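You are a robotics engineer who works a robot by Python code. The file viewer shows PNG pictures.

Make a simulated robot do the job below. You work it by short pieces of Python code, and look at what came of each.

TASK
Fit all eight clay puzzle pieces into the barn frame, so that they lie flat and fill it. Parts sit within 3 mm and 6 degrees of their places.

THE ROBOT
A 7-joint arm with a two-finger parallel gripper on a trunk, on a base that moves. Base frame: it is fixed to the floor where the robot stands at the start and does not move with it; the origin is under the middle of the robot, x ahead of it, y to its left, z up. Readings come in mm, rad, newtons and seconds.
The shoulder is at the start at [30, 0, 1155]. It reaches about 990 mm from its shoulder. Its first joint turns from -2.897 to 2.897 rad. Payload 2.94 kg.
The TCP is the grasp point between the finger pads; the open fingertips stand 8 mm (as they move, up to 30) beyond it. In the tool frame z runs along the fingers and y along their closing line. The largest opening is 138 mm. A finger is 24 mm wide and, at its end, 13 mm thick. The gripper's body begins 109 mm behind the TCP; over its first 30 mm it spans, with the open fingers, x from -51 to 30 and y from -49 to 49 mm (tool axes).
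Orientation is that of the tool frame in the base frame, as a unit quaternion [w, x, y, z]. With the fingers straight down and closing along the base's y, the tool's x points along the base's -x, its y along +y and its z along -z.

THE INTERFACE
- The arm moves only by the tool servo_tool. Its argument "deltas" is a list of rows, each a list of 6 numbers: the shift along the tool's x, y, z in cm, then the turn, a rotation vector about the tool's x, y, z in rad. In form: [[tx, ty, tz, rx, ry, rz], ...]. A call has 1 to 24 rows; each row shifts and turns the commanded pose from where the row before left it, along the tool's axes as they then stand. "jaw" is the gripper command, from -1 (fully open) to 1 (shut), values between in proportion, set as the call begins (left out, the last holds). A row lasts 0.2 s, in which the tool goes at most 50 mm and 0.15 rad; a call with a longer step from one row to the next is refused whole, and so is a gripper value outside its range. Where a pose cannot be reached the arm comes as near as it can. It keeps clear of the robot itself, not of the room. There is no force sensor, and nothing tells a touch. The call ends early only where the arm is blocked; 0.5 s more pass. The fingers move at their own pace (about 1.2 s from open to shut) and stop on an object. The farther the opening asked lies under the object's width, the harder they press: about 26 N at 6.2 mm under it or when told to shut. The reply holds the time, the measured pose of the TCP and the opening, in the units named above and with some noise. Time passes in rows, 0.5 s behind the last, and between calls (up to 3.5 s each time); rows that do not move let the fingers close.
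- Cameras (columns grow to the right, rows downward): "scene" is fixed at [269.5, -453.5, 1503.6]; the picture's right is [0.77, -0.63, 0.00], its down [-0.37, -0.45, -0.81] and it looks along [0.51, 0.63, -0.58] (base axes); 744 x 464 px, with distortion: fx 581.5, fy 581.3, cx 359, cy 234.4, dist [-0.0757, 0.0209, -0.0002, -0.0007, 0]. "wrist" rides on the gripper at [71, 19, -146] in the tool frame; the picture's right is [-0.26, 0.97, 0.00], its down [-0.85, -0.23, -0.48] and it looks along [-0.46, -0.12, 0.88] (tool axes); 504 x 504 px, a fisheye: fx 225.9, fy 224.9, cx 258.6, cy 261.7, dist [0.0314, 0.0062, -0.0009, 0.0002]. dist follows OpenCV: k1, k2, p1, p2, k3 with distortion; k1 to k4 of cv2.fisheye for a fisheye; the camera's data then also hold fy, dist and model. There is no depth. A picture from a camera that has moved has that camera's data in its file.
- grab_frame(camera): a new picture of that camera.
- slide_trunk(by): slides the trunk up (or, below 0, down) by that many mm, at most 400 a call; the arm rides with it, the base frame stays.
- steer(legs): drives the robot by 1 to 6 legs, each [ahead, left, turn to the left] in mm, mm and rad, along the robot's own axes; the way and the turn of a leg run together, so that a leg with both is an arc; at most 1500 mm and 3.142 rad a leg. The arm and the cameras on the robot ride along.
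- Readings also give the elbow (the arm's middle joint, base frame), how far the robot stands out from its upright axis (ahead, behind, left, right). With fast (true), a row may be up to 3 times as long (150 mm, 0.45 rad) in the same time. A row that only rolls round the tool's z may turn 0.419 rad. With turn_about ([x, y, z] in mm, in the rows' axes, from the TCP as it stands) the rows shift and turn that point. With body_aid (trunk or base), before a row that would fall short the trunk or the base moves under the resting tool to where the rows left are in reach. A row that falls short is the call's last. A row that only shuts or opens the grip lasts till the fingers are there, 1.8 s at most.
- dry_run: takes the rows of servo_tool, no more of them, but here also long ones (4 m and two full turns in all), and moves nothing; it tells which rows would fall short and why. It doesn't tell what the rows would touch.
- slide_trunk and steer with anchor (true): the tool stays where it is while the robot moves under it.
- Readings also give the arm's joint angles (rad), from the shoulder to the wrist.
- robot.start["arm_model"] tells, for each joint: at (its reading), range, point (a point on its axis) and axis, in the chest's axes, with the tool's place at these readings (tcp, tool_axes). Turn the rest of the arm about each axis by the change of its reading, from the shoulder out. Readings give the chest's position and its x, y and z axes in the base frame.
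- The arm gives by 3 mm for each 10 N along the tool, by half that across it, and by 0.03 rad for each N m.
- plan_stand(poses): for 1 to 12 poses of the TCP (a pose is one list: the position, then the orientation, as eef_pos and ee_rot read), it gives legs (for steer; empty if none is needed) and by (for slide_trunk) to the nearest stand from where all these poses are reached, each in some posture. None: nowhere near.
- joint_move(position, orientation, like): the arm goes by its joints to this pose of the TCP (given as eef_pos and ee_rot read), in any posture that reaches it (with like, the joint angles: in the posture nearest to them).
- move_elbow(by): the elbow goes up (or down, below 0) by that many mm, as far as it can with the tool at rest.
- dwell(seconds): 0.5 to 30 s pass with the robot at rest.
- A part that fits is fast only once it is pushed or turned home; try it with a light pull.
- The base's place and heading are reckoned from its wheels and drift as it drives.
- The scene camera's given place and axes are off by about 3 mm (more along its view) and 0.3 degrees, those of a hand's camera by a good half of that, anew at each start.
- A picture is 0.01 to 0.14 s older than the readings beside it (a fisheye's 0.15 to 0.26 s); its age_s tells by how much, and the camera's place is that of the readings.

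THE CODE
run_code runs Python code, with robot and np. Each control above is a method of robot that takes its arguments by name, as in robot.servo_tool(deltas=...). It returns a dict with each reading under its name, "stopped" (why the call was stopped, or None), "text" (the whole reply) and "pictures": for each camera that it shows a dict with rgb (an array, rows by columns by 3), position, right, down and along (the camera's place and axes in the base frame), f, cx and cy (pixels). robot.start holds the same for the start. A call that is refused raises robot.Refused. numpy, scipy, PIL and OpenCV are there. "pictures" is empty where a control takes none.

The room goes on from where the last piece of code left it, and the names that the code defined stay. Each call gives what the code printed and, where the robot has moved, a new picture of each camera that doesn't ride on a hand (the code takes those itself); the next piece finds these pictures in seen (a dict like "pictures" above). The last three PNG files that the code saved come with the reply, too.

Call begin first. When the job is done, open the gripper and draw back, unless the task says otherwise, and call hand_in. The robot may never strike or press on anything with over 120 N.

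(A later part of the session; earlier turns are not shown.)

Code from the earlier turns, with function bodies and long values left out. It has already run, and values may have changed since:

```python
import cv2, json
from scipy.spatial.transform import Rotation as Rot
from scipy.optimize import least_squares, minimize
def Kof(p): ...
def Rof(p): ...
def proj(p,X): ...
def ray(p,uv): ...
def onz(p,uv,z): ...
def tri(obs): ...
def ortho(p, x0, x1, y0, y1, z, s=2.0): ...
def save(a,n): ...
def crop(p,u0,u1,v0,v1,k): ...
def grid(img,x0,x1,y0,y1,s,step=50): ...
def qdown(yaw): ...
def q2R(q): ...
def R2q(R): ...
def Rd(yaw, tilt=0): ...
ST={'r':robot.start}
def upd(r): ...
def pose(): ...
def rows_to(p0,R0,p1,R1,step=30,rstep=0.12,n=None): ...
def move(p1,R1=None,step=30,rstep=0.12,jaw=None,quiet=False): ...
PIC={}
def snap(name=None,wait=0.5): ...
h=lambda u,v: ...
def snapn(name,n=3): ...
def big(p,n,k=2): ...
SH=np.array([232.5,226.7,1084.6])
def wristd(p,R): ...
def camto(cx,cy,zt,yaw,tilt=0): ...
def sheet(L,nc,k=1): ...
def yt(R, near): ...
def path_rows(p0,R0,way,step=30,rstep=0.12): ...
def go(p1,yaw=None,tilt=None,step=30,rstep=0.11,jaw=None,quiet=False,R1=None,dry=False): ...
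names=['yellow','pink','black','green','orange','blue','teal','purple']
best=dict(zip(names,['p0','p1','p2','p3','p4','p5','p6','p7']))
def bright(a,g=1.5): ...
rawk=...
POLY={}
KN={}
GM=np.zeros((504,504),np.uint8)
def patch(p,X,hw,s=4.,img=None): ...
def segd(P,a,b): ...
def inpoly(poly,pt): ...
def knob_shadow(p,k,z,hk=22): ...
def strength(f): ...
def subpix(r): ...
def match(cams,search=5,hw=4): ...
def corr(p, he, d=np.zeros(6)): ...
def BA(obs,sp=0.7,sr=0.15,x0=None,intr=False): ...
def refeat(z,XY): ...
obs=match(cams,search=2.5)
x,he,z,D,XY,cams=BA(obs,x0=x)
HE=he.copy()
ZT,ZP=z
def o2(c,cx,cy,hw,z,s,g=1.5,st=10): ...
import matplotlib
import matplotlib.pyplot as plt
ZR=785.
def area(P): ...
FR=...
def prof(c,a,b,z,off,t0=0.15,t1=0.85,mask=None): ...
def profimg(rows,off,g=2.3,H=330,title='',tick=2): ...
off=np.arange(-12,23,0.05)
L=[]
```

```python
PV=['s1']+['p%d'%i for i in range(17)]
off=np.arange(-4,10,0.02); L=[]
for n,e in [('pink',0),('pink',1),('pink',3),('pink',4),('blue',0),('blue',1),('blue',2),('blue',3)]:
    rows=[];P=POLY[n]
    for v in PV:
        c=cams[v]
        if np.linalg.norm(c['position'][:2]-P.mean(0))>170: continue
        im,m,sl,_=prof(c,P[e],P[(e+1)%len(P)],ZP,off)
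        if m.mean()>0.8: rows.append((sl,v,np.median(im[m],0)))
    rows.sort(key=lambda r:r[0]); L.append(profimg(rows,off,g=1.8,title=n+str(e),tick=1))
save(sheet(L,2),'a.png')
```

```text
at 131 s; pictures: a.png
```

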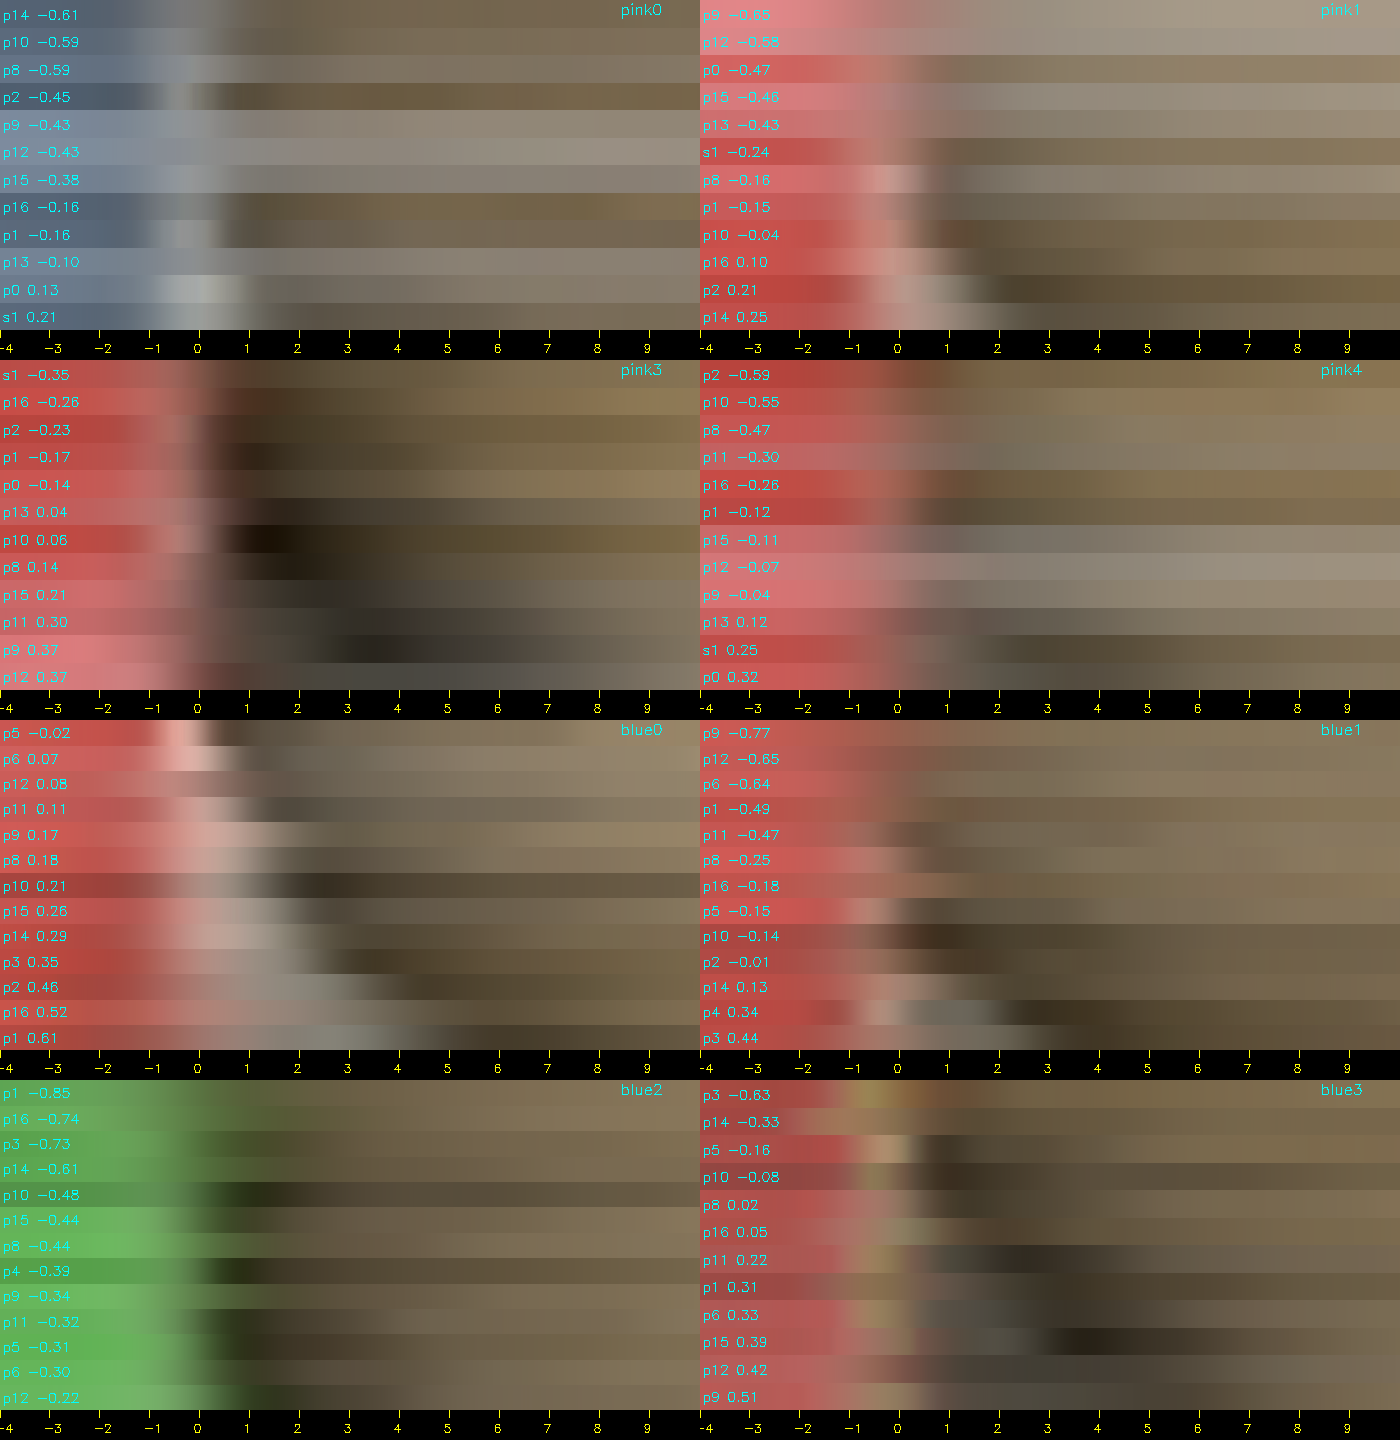

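```python
from scipy.ndimage import gaussian_filter1d
def isect(l1,l2): return np.linalg.solve(np.array([l1[0],l2[0]]),[l1[1],l2[1]])
def line_of(a,b,o0=0,o1=0):
    d=(b-a)/np.linalg.norm(b-a); nn=np.array([d[1],-d[0]]); a=a+o0*nn; b=b+o1*nn; d=(b-a)/np.linalg.norm(b-a); nn=np.array([d[1],-d[0]]); return nn,nn@a
def robust_line(t,o,prior=0.02):
    A=np.c_[1-t,t]; w=np.ones(len(t)); c=np.full(2,np.median(o))
    for _ in range(15):
        w=1/(1+((A@c-o)/0.2)**2); c=np.linalg.solve(A.T@(A*w[:,None])+prior*np.array([[1,-1],[-1,1]])*len(t),A.T@(w*o))
    return c,np.median(np.abs(A@c-o))
off=np.arange(-2,2.01,0.05); P2={}
for n in names:
    P=POLY[n]; lines=[]; msg=[]
    for e in range(len(P)):
        a,b=P[e],P[(e+1)%len(P)]; T=[];O=[]
        for v in PV+['f0']:
            c=cams[v]
            if np.linalg.norm(c['position'][:2]-P.mean(0))>120: continue
            im,m,sl,t=prof(c,a,b,ZP,off,0.08,0.92)
            if not(-0.5<sl<0.0) and v!=best[n]: continue
            g=gaussian_filter1d(gaussian_filter1d(im.mean(2),3,axis=0,mode='nearest'),3,axis=1,order=1,mode='nearest')
            for k in range(0,len(t),3):
                j=g[k].argmin()
                if m[k] and 15<j<len(off)-15 and g[k,j]<-0.25: T.append(t[k]); O.append(off[j]-max(sl,0)*7.5)
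        if len(T)>=4: c,md=robust_line(np.array(T),np.array(O),0.005 if np.linalg.norm(b-a)>20 else 0.1)
        else: c,md=np.zeros(2),-1
        lines.append(line_of(a,b,*c)); msg.append('%.0f:(%.2f %.2f|%.2f n%d)'%(np.linalg.norm(b-a),c[0],c[1],md,len(T)))
    P2[n]=np.array([isect(lines[e-1],lines[e]) for e in range(len(P))]); print(n,' '.join(msg))
# frame outer edge, with a plane for the rim
off=np.arange(11,20,0.05); E=[]
for e in range(7):
    for v in ['f%d'%i for i in range(8)]+['p7']:
        c=cams[v]; a,b=FR[e],FR[(e+1)%7]
        for t0,t1 in ((0.05,0.35),(0.35,0.65),(0.65,0.95)):
            im,m,sl,t=prof(c,a,b,ZR,off,t0,t1)
            if m.mean()<0.9 or abs(sl)>1.15: continue
            pr=im[m].mean(0); red=pr[:,0]-(pr[:,1]+pr[:,2])/2 if sl<0.15 else pr.mean(1)
            g=gaussian_filter1d(red,6,order=1,mode='nearest'); j=g.argmin()
            if 5<j<len(off)-5:
                nn,_=line_of(a,b); E.append((e,v,proj(c,np.r_[a+(b-a)*t.mean()+off[j]*nn,ZR])))
def fres(x,tilt=True):
    V=x[:14].reshape(7,2); r=[]
    for e,v,uv in E:
        X=onz(cams[v],uv,ZR); z=x[14]+(x[15]*(X[0]-880)+x[16]*(X[1]-440))/100*tilt; X=onz(cams[v],uv,z)
        nn,d=line_of(V[e],V[(e+1)%7]); r.append(nn@X[:2]-d-15)
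    return np.array(r)
for tl in (True,False):
    s=least_squares(fres,np.r_[FR.ravel(),ZR,0,0],loss='soft_l1',f_scale=0.2,args=(tl,)); print(s.x[14:].round(2),np.median(abs(s.fun)).round(3),len(E))
FO=s.x[:14].reshape(7,2); print(FO.round(2))
d=np.roll(FO,-1,0)-FO; print(np.linalg.norm(d,axis=1).round(2),np.degrees(np.arctan2(d[:,1],d[:,0])).round(2))
```

```text
yellow 8:(0.06 0.24|0.07 n15) 50:(0.45 -0.13|0.09 n84) 78:(0.47 0.01|0.06 n44) 44:(0.11 0.20|0.10 n75) 62:(-0.02 -0.17|0.15 n128)
pink 26:(0.09 0.73|0.09 n90) 50:(-0.05 0.55|0.15 n207) 44:(0.15 0.04|0.16 n112) 62:(0.16 -0.13|0.16 n175) 59:(0.65 -0.21|0.12 n191)
black 68:(-0.10 0.21|0.10 n70) 24:(0.15 0.69|0.08 n52) 60:(0.18 0.20|0.09 n167) 33:(0.29 -0.70|0.13 n75) 56:(-0.84 -0.00|0.17 n90) 8:(0.55 0.55|0.12 n14)
green 22:(0.02 -0.28|0.19 n26) 53:(-0.61 0.01|0.12 n75) 55:(0.18 -0.08|0.08 n84) 50:(0.10 -0.22|0.11 n79) 63:(-0.39 -0.02|0.04 n36)
orange 37:(-0.41 -0.60|0.01 n21) 42:(-0.28 0.13|0.07 n48) 56:(0.16 0.52|0.09 n32) 24:(0.24 -0.27|0.15 n11) 32:(0.01 0.28|0.12 n36) 60:(0.38 0.26|0.04 n34)
blue 57:(0.04 0.12|0.01 n39) 61:(-0.10 -0.08|0.11 n140) 65:(0.03 0.07|0.09 n216) 53:(0.11 0.23|0.11 n90)
teal 59:(0.19 0.31|0.14 n113) 56:(0.49 0.12|0.13 n155) 44:(-0.15 0.45|0.15 n147) 50:(0.26 0.19|0.11 n196) 36:(0.44 0.21|0.13 n120)
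purple 43:(0.42 -0.15|0.11 n117) 33:(0.26 0.52|0.12 n90) 32:(-0.06 0.03|0.11 n54) 62:(-0.32 -0.30|0.07 n68) 8:(0.58 0.42|0.27 n40) 45:(-0.11 -0.16|0.06 n199)
[ 7.8518e+02 -3.8000e-01 -2.1000e-01] 0.159 129
[785.07   0.     0.  ] 0.152 129
[[781.77 508.28]
 [866.3  324.55]
 [963.07 369.31]
 [993.57 423.74]
 [988.29 493.34]
 [940.44 540.07]
 [879.16 552.62]]
[202.24 106.62  62.4   69.8   66.89  62.55 107.  ] [ -65.3    24.82   60.74   94.34  135.67  168.43 -155.52]
at 131 s; pictures: none, as the robot has not moved
```

```python
def R2(a): a=np.radians(a); return np.array([[np.cos(a),-np.sin(a)],[np.sin(a),np.cos(a)]])
def barn(s): 
    w,h1,x2,h2,h3=s; return np.array([(0,w),(0,-w),(h1,-w),(h2,-x2),(h3,0),(h2,x2),(h1,w)])  # (up,left)
def T2(P,t): return np.asarray(P)@R2(t[2]).T+np.asarray(t[:2])
s=least_squares(lambda x:fres(np.r_[T2(barn(x[3:8]),x[:3]).ravel(),x[8],0,0]),[824,416,24.7,101,107,64,157,181,785],loss='soft_l1',f_scale=0.2)
print(s.x.round(2),np.median(abs(s.fun))); FT=s.x[:3].copy(); BARN=barn(s.x[3:8]); ZR=s.x[8]
# knob positions
def knobfit(n):
    ob=[]
    c=cams[best[n]]
    return onz(c,rawk[n],ZP+17)[:2]
KN={n:knobfit(n) for n in names}
LP={n:P2[n]-KN[n] for n in names}   # outline about the knob, as it lies on the board
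up=dict(yellow=98.5,green=103.4,blue=178.7,orange=118.8,pink=202.6,teal=119,black=65,purple=123)
pos0=dict(blue=(28,69),green=(32,3),yellow=(25,-63),orange=(92,66),purple=(90,0),pink=(86,-66),teal=(143,36),black=(142,-34))
def draw(TP,s=6,tex=True):
    W=int(230*s);H=int(200*s); img=np.full((H,W,3),40,np.uint8)
    U,Lf=np.meshgrid(190-(np.arange(H)+.5)/s,115-(np.arange(W)+.5)/s,indexing='ij')
    px=lambda P:(np.c_[(115-P[:,1])*s-.5,(190-P[:,0])*s-.5]*16).astype(np.int32)
    for n in TP:
        m=np.zeros((H,W),np.uint8); cv2.fillPoly(m,[px(T2(LP[n],TP[n]))],255,shift=4)
        Q=(np.stack([U,Lf],-1)-TP[n][:2])@R2(TP[n][2])+KN[n]
        uv=proj(cams[best[n]],np.concatenate([Q,np.full((H,W,1),ZP)],-1)).astype(np.float32)
        img[m>0]=bright(cv2.remap(cams[best[n]]['rgb'],uv[...,0],uv[...,1],cv2.INTER_CUBIC))[m>0]
    cv2.polylines(img,[px(BARN)],True,(255,255,0),1,cv2.LINE_AA,shift=4); return img
TP={n:np.r_[pos0[n],-up[n]] for n in names}
def pairs(TP,tol=9):
    out=[]; W={n:T2(LP[n],TP[n]) for n in names}; W['frame']=BARN[::-1]
    for i,n in enumerate(names):
        for e in range(len(W[n])):
            a,b=W[n][e],W[n][(e+1)%len(W[n])]; na,_=line_of(a,b)
            for m in names[i+1:]+['frame']:
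                for f in range(len(W[m])):
                    c,d=W[m][f],W[m][(f+1)%len(W[m])]; nb,db=line_of(c,d)
                    if na@nb>-0.98: continue
                    L=np.linalg.norm(b-a); t=np.sort([(c-a)@(b-a)/L,(d-a)@(b-a)/L]); t0,t1=max(t[0],0),min(t[1],L)
                    if t1-t0>3 and abs(nb@(a+(b-a)*(t0+t1)/2/L)-db)<tol: out.append((n,e,m,f,t0/L,t1/L))
    return out
def gaps(TP,PR):
    W={n:T2(LP[n],TP[n]) for n in TP}; W['frame']=BARN[::-1]; g=[]
    for n,e,m,f,t0,t1 in PR:
        a,b=W[n][e],W[n][(e+1)%len(W[n])]; nb,db=line_of(W[m][f],W[m][(f+1)%len(W[m])])
        g.append([nb@(a+(b-a)*t)-db for t in (t0,t1)])
    return np.array(g)
for it in range(3):
    PR=pairs(TP,9 if it==0 else 4); isf=np.array([q[2]=='frame' for q in PR])
    s=least_squares(lambda x:(gaps(dict(zip(names,x[:24].reshape(8,3))),PR)-np.where(isf,x[25],x[24])[:,None]).ravel(),np.r_[np.ravel([TP[n] for n in names]),1,1],loss='soft_l1',f_scale=0.4)
    TP=dict(zip(names,s.x[:24].reshape(8,3))); print(len(PR),s.x[24:],np.std(s.fun))
for q,g in zip(PR,gaps(TP,PR)): print(q[:4],g.round(2))
for n in names: print(n,TP[n].round(2),KN[n].round(1))
save(draw(TP),'a.png')
```

```text
[824.04 416.37  24.75 100.99 106.65  63.85 157.32 181.54 785.03] 0.17404152107496884
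20 [-0.25907445  2.40376232] 0.14933321572656957
22 [0.66310939 1.58797757] 0.1760222287119681
22 [0.6622141  1.58949308] 0.17646460294607028
('yellow', 0, 'purple', 4) [0.54 0.44]
('yellow', 1, 'green', 3) [0.43 0.88]
('yellow', 2, 'frame', 5) [1.48 1.48]
('yellow', 3, 'frame', 4) [1.48 1.47]
('yellow', 4, 'pink', 3) [0.83 0.53]
('pink', 0, 'frame', 3) [1.65 1.57]
('pink', 1, 'black', 3) [0.71 0.62]
('pink', 2, 'purple', 5) [0.8  0.63]
('pink', 4, 'frame', 4) [1.71 1.54]
('black', 5, 'frame', 2) [1.62 1.55]
('green', 0, 'orange', 3) [0.64 0.92]
('green', 1, 'blue', 3) [0.71 0.52]
('green', 2, 'frame', 5) [1.68 1.98]
('green', 4, 'purple', 3) [0.67 0.93]
('orange', 0, 'frame', 0) [1.63 1.89]
('orange', 1, 'frame', 6) [1.41 1.47]
('orange', 2, 'blue', 0) [0.59 0.78]
('orange', 4, 'purple', 2) [0.23 0.77]
('orange', 5, 'teal', 2) [0.89 0.44]
('blue', 1, 'frame', 6) [1.54 1.56]
('blue', 2, 'frame', 5) [1.63 1.59]
('teal', 3, 'purple', 1) [1.04 0.29]
yellow [ 25.93 -61.93 -98.63] [708.5 199.1]
pink [  82.38  -71.75 -203.52] [726.4 108.5]
black [124.9  -16.64 -63.83] [732.1  17.2]
green [  33.61    7.87 -103.24] [748.6 -77.9]
orange [  92.79   66.81 -118.43] [870.6 -57.7]
blue [  30.2    70.08 -178.56] [862.1  37. ]
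teal [ 142.3    28.87 -120.74] [847.1 129.6]
purple [  86.11   -7.86 -128.02] [831.9 221. ]
at 131 s; pictures: a.png
```

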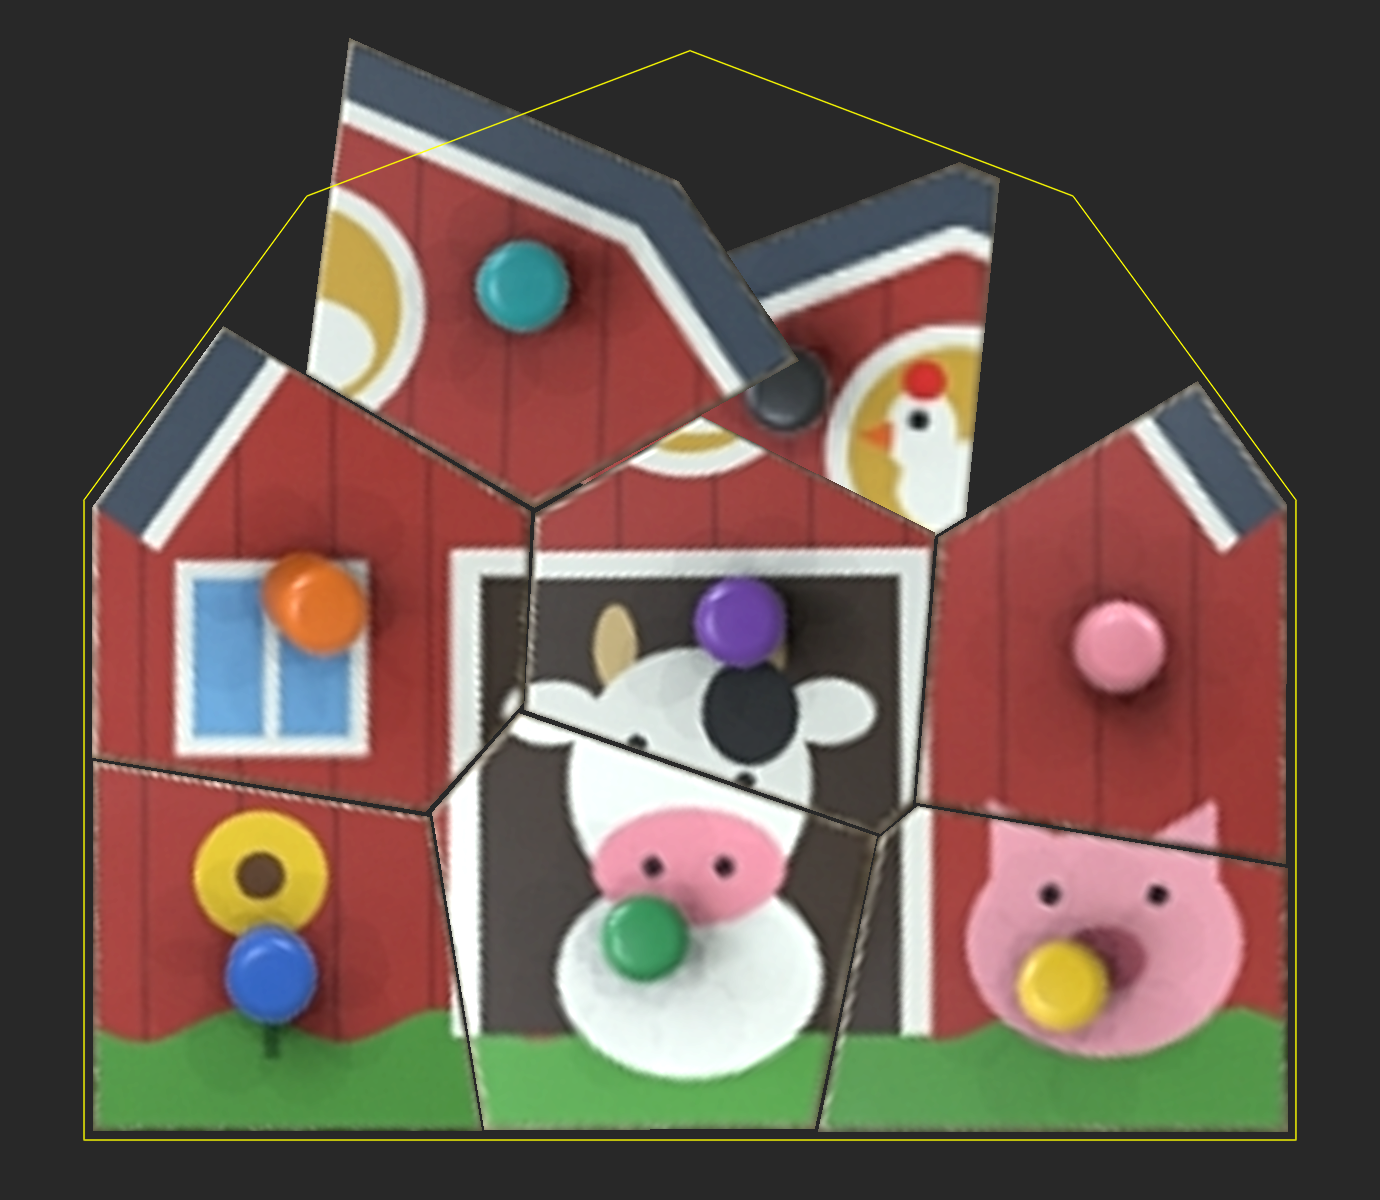

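```python
TP['teal']=np.r_[139,-35,-120.7]; TP['black']=np.r_[142,36,-64.]
for it in range(3):
    PR=pairs(TP,9 if it==0 else 4); isf=np.array([q[2]=='frame' for q in PR])
    s=least_squares(lambda x:(gaps(dict(zip(names,x[:24].reshape(8,3))),PR)-np.where(isf,x[25],x[24])[:,None]).ravel(),np.r_[np.ravel([TP[n] for n in names]),1,1],loss='soft_l1',f_scale=0.4)
    TP=dict(zip(names,s.x[:24].reshape(8,3))); print(len(PR),s.x[24:],np.std(s.fun))
for q,g in zip(PR,gaps(TP,PR)): print(q[:4],g.round(2))
for n in names:
    w=T2(TP[n][:2],FT); print(n,TP[n].round(2),'pick',KN[n].round(1),round(np.linalg.norm(KN[n]-SH[:2])),round(np.degrees(np.arctan2(*(KN[n]-SH[:2])[::-1]))),'place',w.round(1),round(np.linalg.norm(w-SH[:2])),round(np.degrees(np.arctan2(*(w-SH[:2])[::-1]))),'turn',round(TP[n][2]+FT[2],1))
save(draw(TP),'a.png')
```

```text
27 [0.38338846 1.71525113] 0.2307571509593232
28 [1.0113668  1.09452301] 0.25439962975343783
28 [1.00930561 1.09631937] 0.25499159916471853
('yellow', 0, 'purple', 4) [0.9 0.8]
('yellow', 1, 'green', 3) [0.91 1.36]
('yellow', 2, 'frame', 5) [1.04 1.05]
('yellow', 3, 'frame', 4) [1.08 1.07]
('yellow', 4, 'pink', 3) [1.23 0.9 ]
('pink', 0, 'frame', 3) [1.27 1.21]
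('pink', 1, 'teal', 3) [1.12 0.74]
('pink', 2, 'purple', 5) [1.28 1.06]
('pink', 4, 'frame', 4) [1.16 1.04]
('black', 0, 'frame', 1) [1.04 1.4 ]
('black', 1, 'frame', 0) [0.85 1.06]
('black', 2, 'orange', 5) [1.01 0.52]
('black', 3, 'purple', 1) [0.49 1.33]
('black', 4, 'teal', 1) [1.21 0.56]
('black', 5, 'frame', 2) [0.9  0.84]
('green', 0, 'orange', 3) [1.04 1.41]
('green', 1, 'blue', 3) [1.07 0.93]
('green', 2, 'frame', 5) [1.15 1.47]
('green', 4, 'purple', 3) [1.01 1.17]
('orange', 0, 'frame', 0) [1.52 1.62]
('orange', 1, 'frame', 6) [0.96 0.85]
('orange', 2, 'blue', 0) [0.95 0.94]
('orange', 4, 'purple', 2) [0.88 1.22]
('blue', 1, 'frame', 6) [1.08 1.07]
('blue', 2, 'frame', 5) [1.08 0.99]
('teal', 0, 'frame', 2) [1.18 0.93]
('teal', 2, 'purple', 0) [1.74 0.28]
('teal', 4, 'frame', 3) [1.05 1.09]
yellow [ 25.5  -62.33 -98.62] pick [708.5 199.1] 477 -3 place [873.3 370.4] 657 13 turn -73.9
pink [  82.31  -72.27 -203.48] pick [726.4 108.5] 508 -13 place [929.  385.2] 714 13 turn -178.7
black [142.53  27.92 -63.71] pick [732.1  17.2] 542 -23 place [941.8 501.4] 761 21 turn -39.0
green [  33.09    7.97 -103.23] pick [748.6 -77.9] 599 -31 place [850.8 437.5] 653 19 turn -78.5
orange [  92.49   67.31 -118.67] pick [870.6 -57.7] 699 -24 place [879.9 516.2] 709 24 turn -93.9
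blue [  29.63   70.56 -178.59] pick [862.1  37. ] 658 -17 place [821.4 492.8] 646 24 turn -153.8
teal [ 137.65  -37.13 -118.34] pick [847.1 129.6] 622 -9 place [964.6 440.3] 763 16 turn -93.6
purple [  85.84   -7.9  -127.91] pick [831.9 221. ] 599 -1 place [905.3 445.1] 707 18 turn -103.2
at 131 s; pictures: a.png
```

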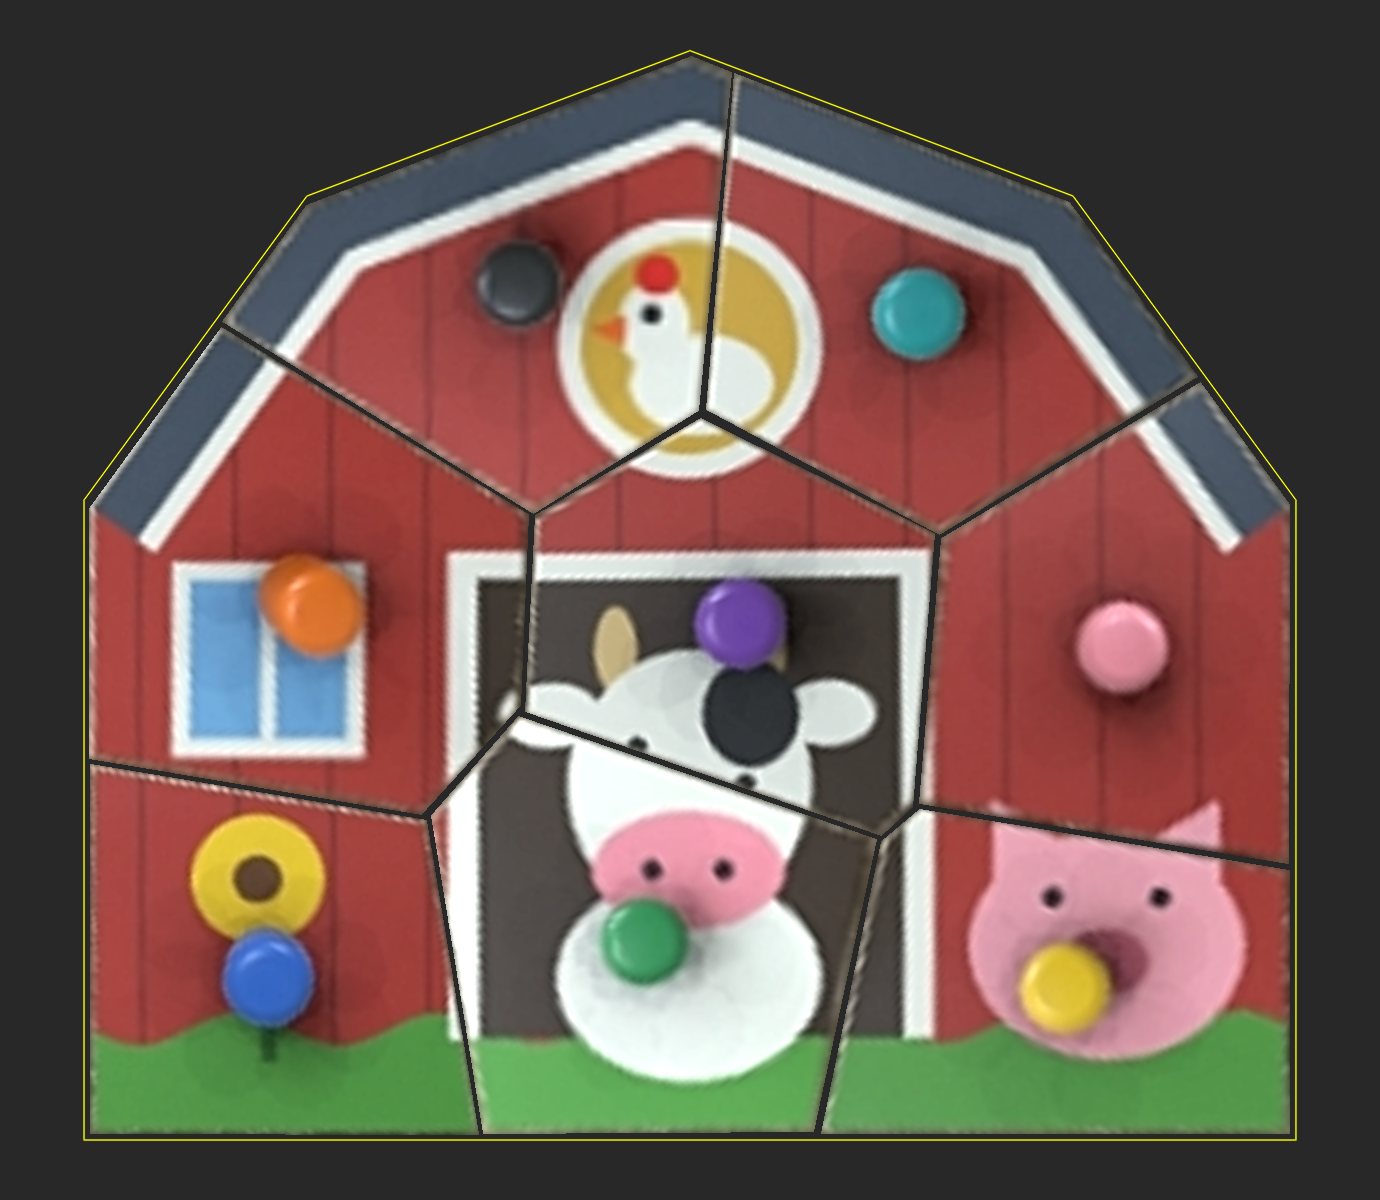

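```python
def jawv(w): return float(1-2*w/138.1)
def grip(w=None,jaw=None,n=4):
    r=upd(robot.servo_tool(deltas=[[0]*6]*n,jaw=jawv(w) if jaw is None else jaw)); upd(robot.dwell(seconds=0.5)); print('opening',ST['r']['opening'],ST['r']['eef_pos']); return r
go([800,200,900],40,0); go([790,60,880],0,0)
grip(28,n=6); snapn('g28',2); grip(14); snapn('g14',2)
S1=robot.grab_frame(camera='scene')['pictures']['scene']
grip(28); 
save(np.hstack([bright(crop(PIC[k],170,350,180,400,4),1.6) for k in ('g28','g14')]),'a.png')
u,v=proj(S1,pose()[0]).astype(int); save(crop(S1,u-70,u+70,v-110,v+50,7),'b.png')
```

```text
at [799.5 198.9 899.1] err [-0.5 -1.1 -0.9] [-0.18 -0.19 -0.23] open 138.1 q [0.124, 0.705, -0.117, 1.468, 0.087, 0.969, -0.801] elb [488.2, 232.2, 1341.9]
at [790.4  60.6 880.1] err [0.4 0.6 0.1] [0.23 0.23 0.34] open 138.1 q [0.264, 0.785, -0.288, 1.4, 0.244, 0.997, -0.454] elb [506.8, 185.2, 1316.4]
opening 27.5 [790.4, 60.2, 880.3]
opening 13.4 [790.4, 60.2, 880.3]
opening 27.4 [790.4, 60.2, 880.3]
at 144 s; pictures: scene, a.png, b.png
```

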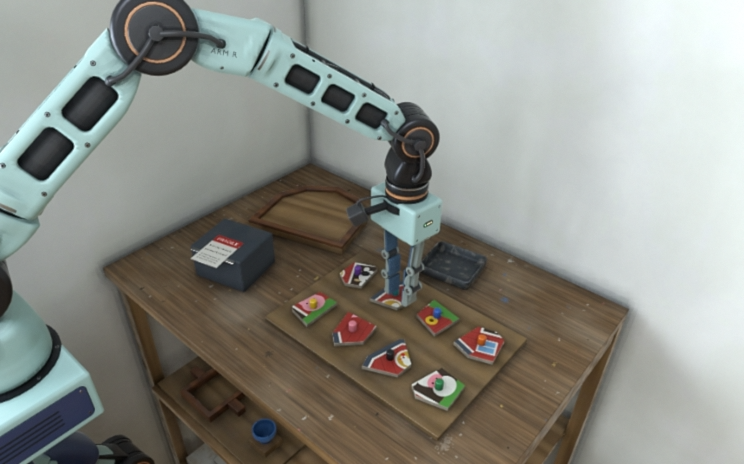

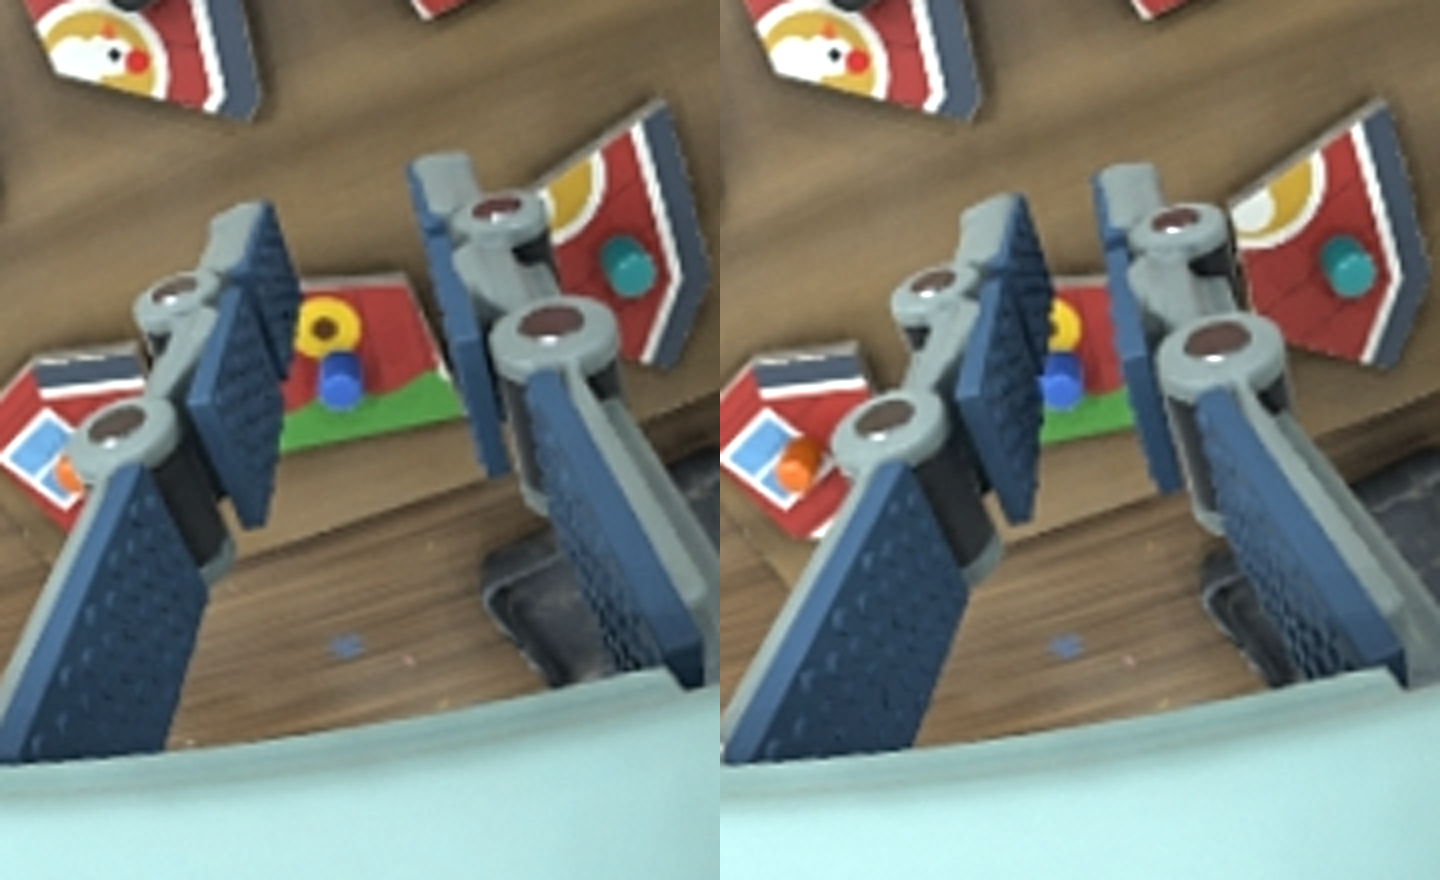

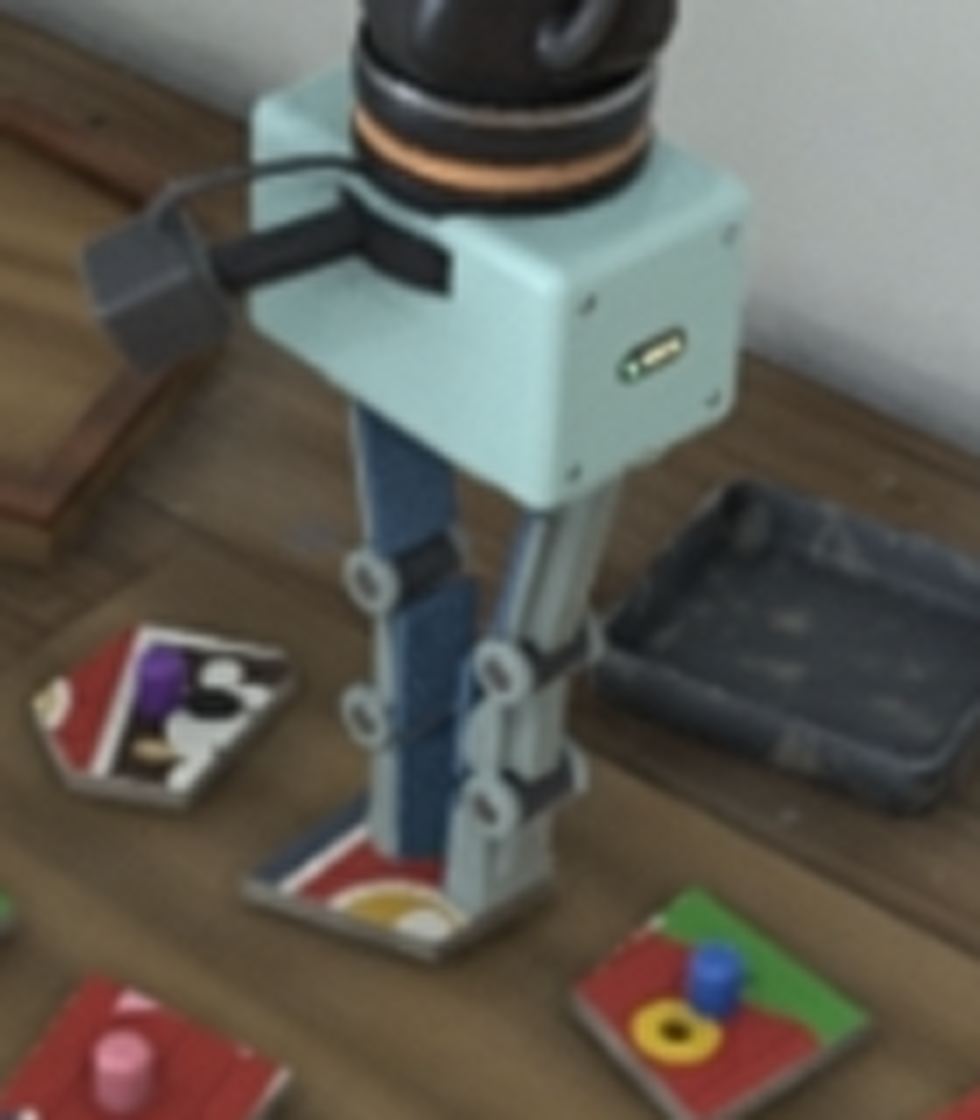

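```python
def toolray(p,uv):
    c=corr(p,HE); return p['Rt'].T@(c['position']-p['tcp']),p['Rt'].T@ray(c,uv)
for k,pts in (('g28',[((272,203),-13.7),((301,298),-13.7),((408,160),13.7),((243,283),-13.7),((218,292),-13.7)]),('g14',[((1023-720,195),-6.7),((1053-720,290),-6.7),((1092-720,172),6.7)])):
    for (u,v),y in pts:
        o,d=toolray(PIC[k],(170+(u+.5)/4-.5,180+(v+.5)/4-.5))
        print(k,(u,v),'y-plane',(o+d*(y-o[1])/d[1]).round(1),'x=12',(o+d*(12-o[0])/d[0]).round(1),'x=-12',(o+d*(-12-o[0])/d[0]).round(1))
print(o)
L=[]
for n,v in (('yellow','p2'),('blue','p1'),('teal','p1'),('orange','p2')):
    c=cams[v]; u,w=proj(c,np.r_[KN[n],ZP+8]).astype(int); im=bright(crop(c,u-25,u+25,w-25,w+25,14),1.6)
    for hz,col in ((0,(0,255,255)),(16,(255,255,255)),(18,(255,0,255))):
        a=np.linspace(0,2*np.pi,30); q=proj(c,np.c_[KN[n][0]+7*np.cos(a),KN[n][1]+7*np.sin(a),np.full(30,ZP+hz)])
        for qq in q: cv2.circle(im,tuple(((qq-[u-25,w-25]+.5)*14).astype(int).tolist()),2,col,-1)
    L.append(im)
save(sheet(L,2),'a.png')
u,v=proj(S1,pose()[0]).astype(int)
```

```text
g28 (272, 203) y-plane [ 11.5 -13.7  19.8] x=12 [ 12.  -13.4  18.4] x=-12 [-12.  -27.4  89.7]
g28 (301, 298) y-plane [ -8.7 -13.7  16.6] x=12 [ 12.   -4.9 -27.7] x=-12 [-12.  -15.1  23.8]
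g28 (408, 160) y-plane [ 6.5 13.7 39.6] x=12 [12.  14.2 22.9] x=-12 [-12.   12.1  96.1]
g28 (243, 283) y-plane [ 14.5 -13.7 -22.6] x=12 [ 12.  -15.2 -16.8] x=-12 [-12.  -30.   39.4]
g28 (218, 292) y-plane [ 20.3 -13.7 -36.9] x=12 [ 12.  -19.4 -17.8] x=-12 [-12.  -35.9  38. ]
g14 (303, 195) y-plane [12.8 -6.7 15.8] x=12 [12.  -7.1 18.2] x=-12 [-12.  -18.3  89.5]
g14 (333, 290) y-plane [-8.  -6.7 15.1] x=12 [ 12.    0.1 -27.7] x=-12 [-12.   -8.1  23.8]
g14 (372, 172) y-plane [11.4  6.7 22.8] x=12 [12.   6.8 21.1] x=-12 [-12.    1.6  93.7]
[  67.56924103   18.91829692 -146.84404363]
at 144 s; pictures: a.png
```

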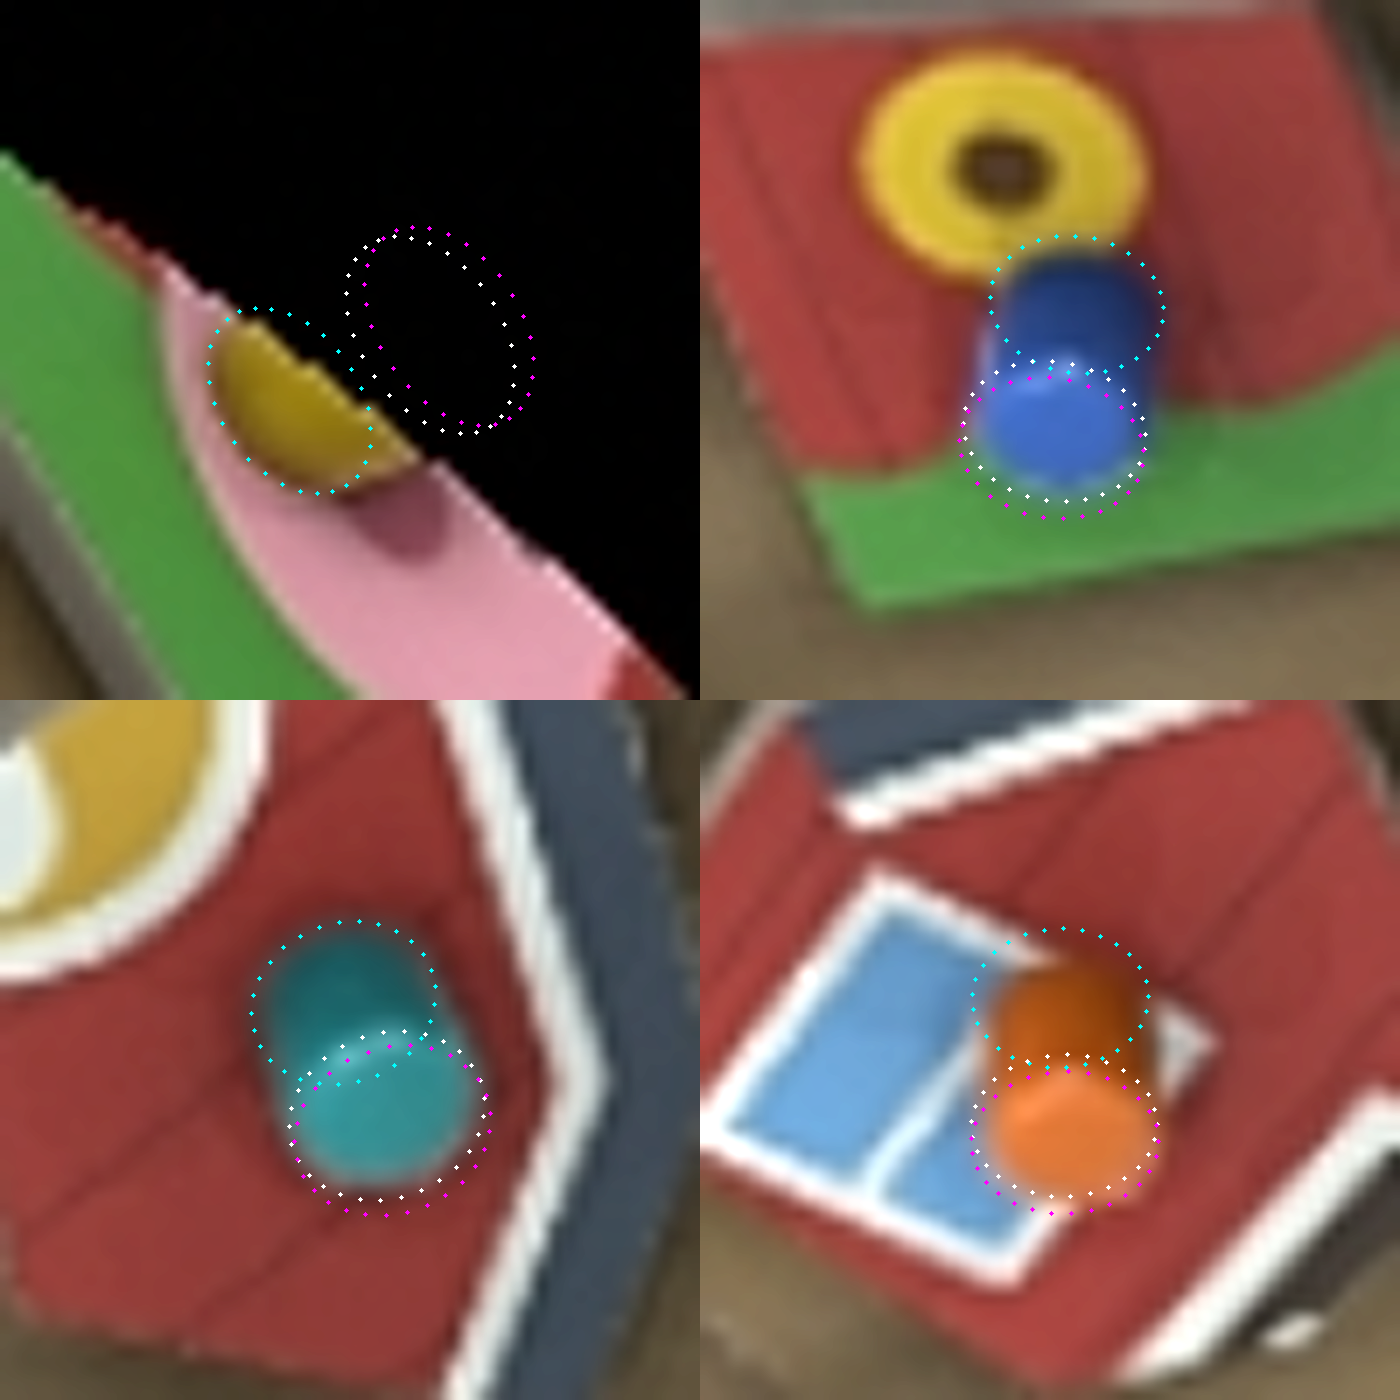

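```python
def tp(p,X): 
    c=corr(p,HE); return proj(c,p['tcp']+np.asarray(X,float)@p['Rt'].T)
def ov(p,u0,v0,w,k,lines):
    im=bright(crop(p,u0,u0+w,v0,v0+w,k),1.8)
    for X,col in lines:
        q=((tp(p,X)-[u0,v0]+.5)*k*16).astype(np.int32); cv2.polylines(im,[q],False,col,1,cv2.LINE_AA,shift=4)
    return im
def pad(y,z,w=12): return [[w,y,z-20],[w,y,z],[-w,y,z],[-w,y,z-20]]
def tip(y,z,w=12): return [[w,y,z],[w,y+13*np.sign(y),z]]
p=PIC['f2']; g=PIC['g28']
Y=(255,255,0);M=(255,0,255)
save(sheet([ov(p,135,245,70,10,[(pad(-69,8),Y),(tip(-69,8),Y)]),ov(p,335,200,70,10,[(pad(69,8),Y),(tip(69,8),Y)]),
 ov(g,200,215,70,10,[(pad(-13.7,20),Y),(tip(-13.7,20),Y),(pad(-13.7,30),M)]),ov(g,250,205,70,10,[(pad(13.7,20),Y),(tip(13.7,20),Y),(tip(13.7,30),M)])],2),'a.png')
```

```text
at 144 s; pictures: a.png
```

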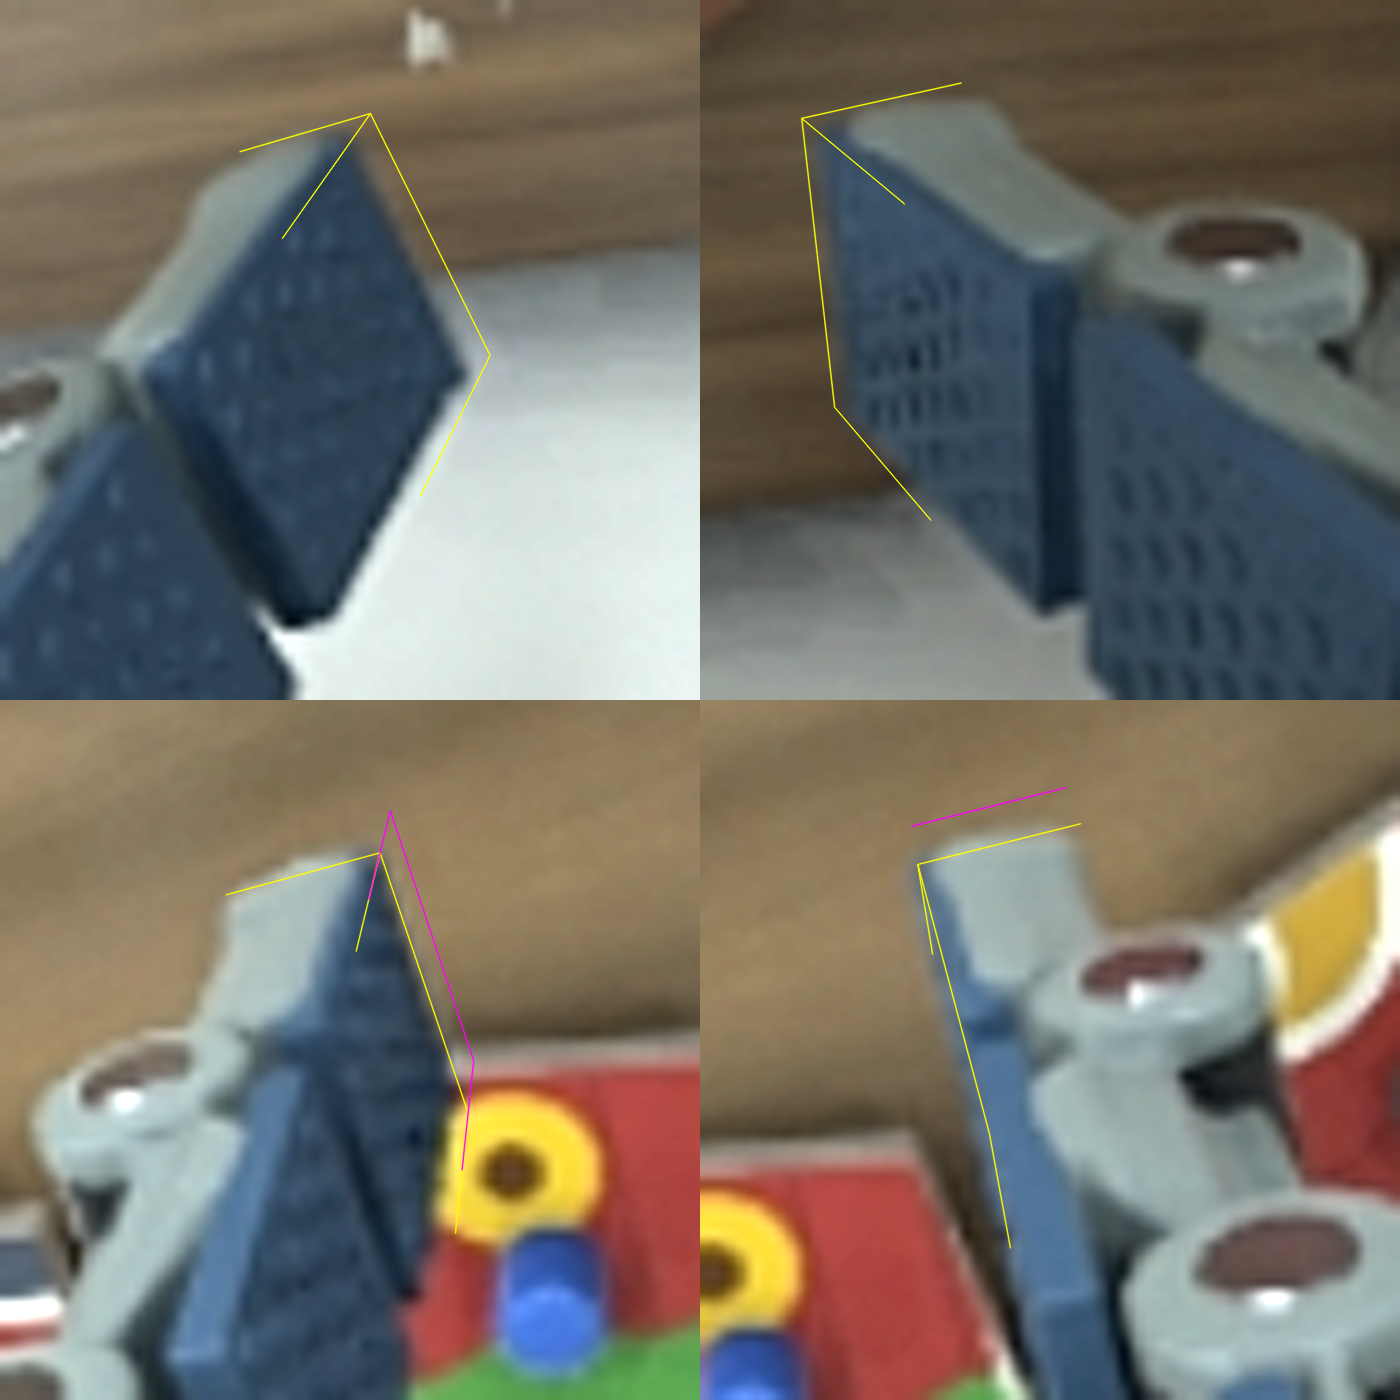

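```python
def pr(p,u0,v0,u,v): return toolray(p,(u0+u/10-.5,v0+v/10-.5))
def pairsolve(rl,rr,w):
    s=least_squares(lambda X:np.r_[np.cross(X+[0,-w/2,0]-rl[0],rl[1]),np.cross(X+[0,w/2,0]-rr[0],rr[1])],[0,0,10]); return s.x.round(2),np.abs(s.fun).max().round(2)
print('open near',pairsolve(pr(p,135,245,348,137),pr(p,335,200,122,140),138.6))
print('open far',pairsolve(pr(p,135,245,467,375),pr(p,335,200,150,412),138.6))
print('28 near',pairsolve(pr(g,200,215,372,150),pr(g,250,205,208,160),28))
for r_,xs in ((pr(g,200,215,372,150),(11,11.5,12)),(pr(g,250,205,208,160),(11,11.5,12)),(pr(g,200,215,452,385),(-10.5,-11,-12))):
    print([(r_[0]+r_[1]*(x_-r_[0][0])/r_[1][0]).round(1) for x_ in xs])
# fine step test
def rel(dp=(0,0,0),drot=(0,0,0),n=1,about=None):
    # shift in base axes (mm), turn in base axes (deg) about TCP or a point
    p0,R0=pose(); dR=Rot.from_rotvec(np.radians(drot)).as_matrix(); p1=p0+np.array(dp,float)
    if about is not None: p1=p1+(dR-np.eye(3))@(p0-about)
    return upd(robot.servo_tool(deltas=rows_to(p0,R0,p1,dR@R0,n=n)))
go([900,400,860],15,16); upd(robot.dwell(seconds=0.5)); p0,R0=pose()
for d in [(0,0,0),(0,0,0),(.3,0,0),(.3,0,0),(0,.3,0),(0,.3,0),(-.6,0,0),(0,-.6,0),(0,0,-4),(0,0,-4),(0,0,-1),(0,0,9)]:
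    rel(d); a=pose()[0]; upd(robot.dwell(seconds=0.5)); p1,R1=pose(); print(d,(a-p0).round(1),(p1-p0).round(1),np.degrees(Rot.from_matrix(R1@R0.T).as_rotvec()).round(2))
```

```text
open near (array([11.77, -0.25,  4.01]), np.float64(0.26))
open far (array([-11.01,  -0.26,   4.13]), np.float64(0.25))
28 near (array([11.01, -1.07, 24.28]), np.float64(0.07))
[array([ 11. , -15. ,  24.1]), array([ 11.5, -14.7,  22.6]), array([ 12. , -14.4,  21.1])]
[array([11. , 12.9, 24.6]), array([11.5, 13. , 23. ]), array([12. , 13. , 21.5])]
[array([-10.5, -14.8,  22.8]), array([-11. , -15. ,  23.9]), array([-12. , -15.4,  26.1])]
at [900.  401.9 859.8] err [ 0.   1.9 -0.2] [-0.51  0.16  0.02] open 27.4 q [-0.208, 0.911, -0.185, 1.237, 0.209, 0.737, -0.129] elb [519.4, 329.6, 1276.8]
(0, 0, 0) [0.  0.  0.1] [ 0.1 -0.1  0.1] [0. 0. 0.]
(0, 0, 0) [ 0.1 -0.1  0.1] [ 0.1 -0.1  0.1] [0. 0. 0.]
(0.3, 0, 0) [ 0.1 -0.1  0.1] [ 0.1 -0.1  0.1] [0. 0. 0.]
(0.3, 0, 0) [ 1.5 -0.1 -0.1] [ 1.4 -0.1 -0.3] [0. 0. 0.]
(0, 0.3, 0) [ 2.7 -0.5 -0.6] [ 2.5 -0.5 -0.7] [0. 0. 0.]
(0, 0.3, 0) [ 1.2 -0.3 -1.3] [ 1.3 -0.3 -1.2] [0. 0. 0.]
(-0.6, 0, 0) [ 1.4 -0.3 -1.2] [ 1.3 -0.3 -1.2] [0. 0. 0.]
(0, -0.6, 0) [ 0.7 -0.8 -0.6] [ 0.9 -0.7 -0.5] [0. 0. 0.]
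(0, 0, -4) [ 0.8 -1.4 -4.9] [ 0.6 -1.4 -4.9] [0. 0. 0.]
(0, 0, -4) [ 0.4 -0.5 -8.1] [ 0.3 -0.5 -8.1] [0. 0. 0.]
(0, 0, -1) [ 1.  -0.3 -8.3] [ 0.9 -0.3 -8.3] [0. 0. 0.]
(0, 0, 9) [ 0.4 -0.4  0. ] [ 0.7 -0.4 -0.1] [0. 0. 0.]
at 158 s; pictures: scene
```

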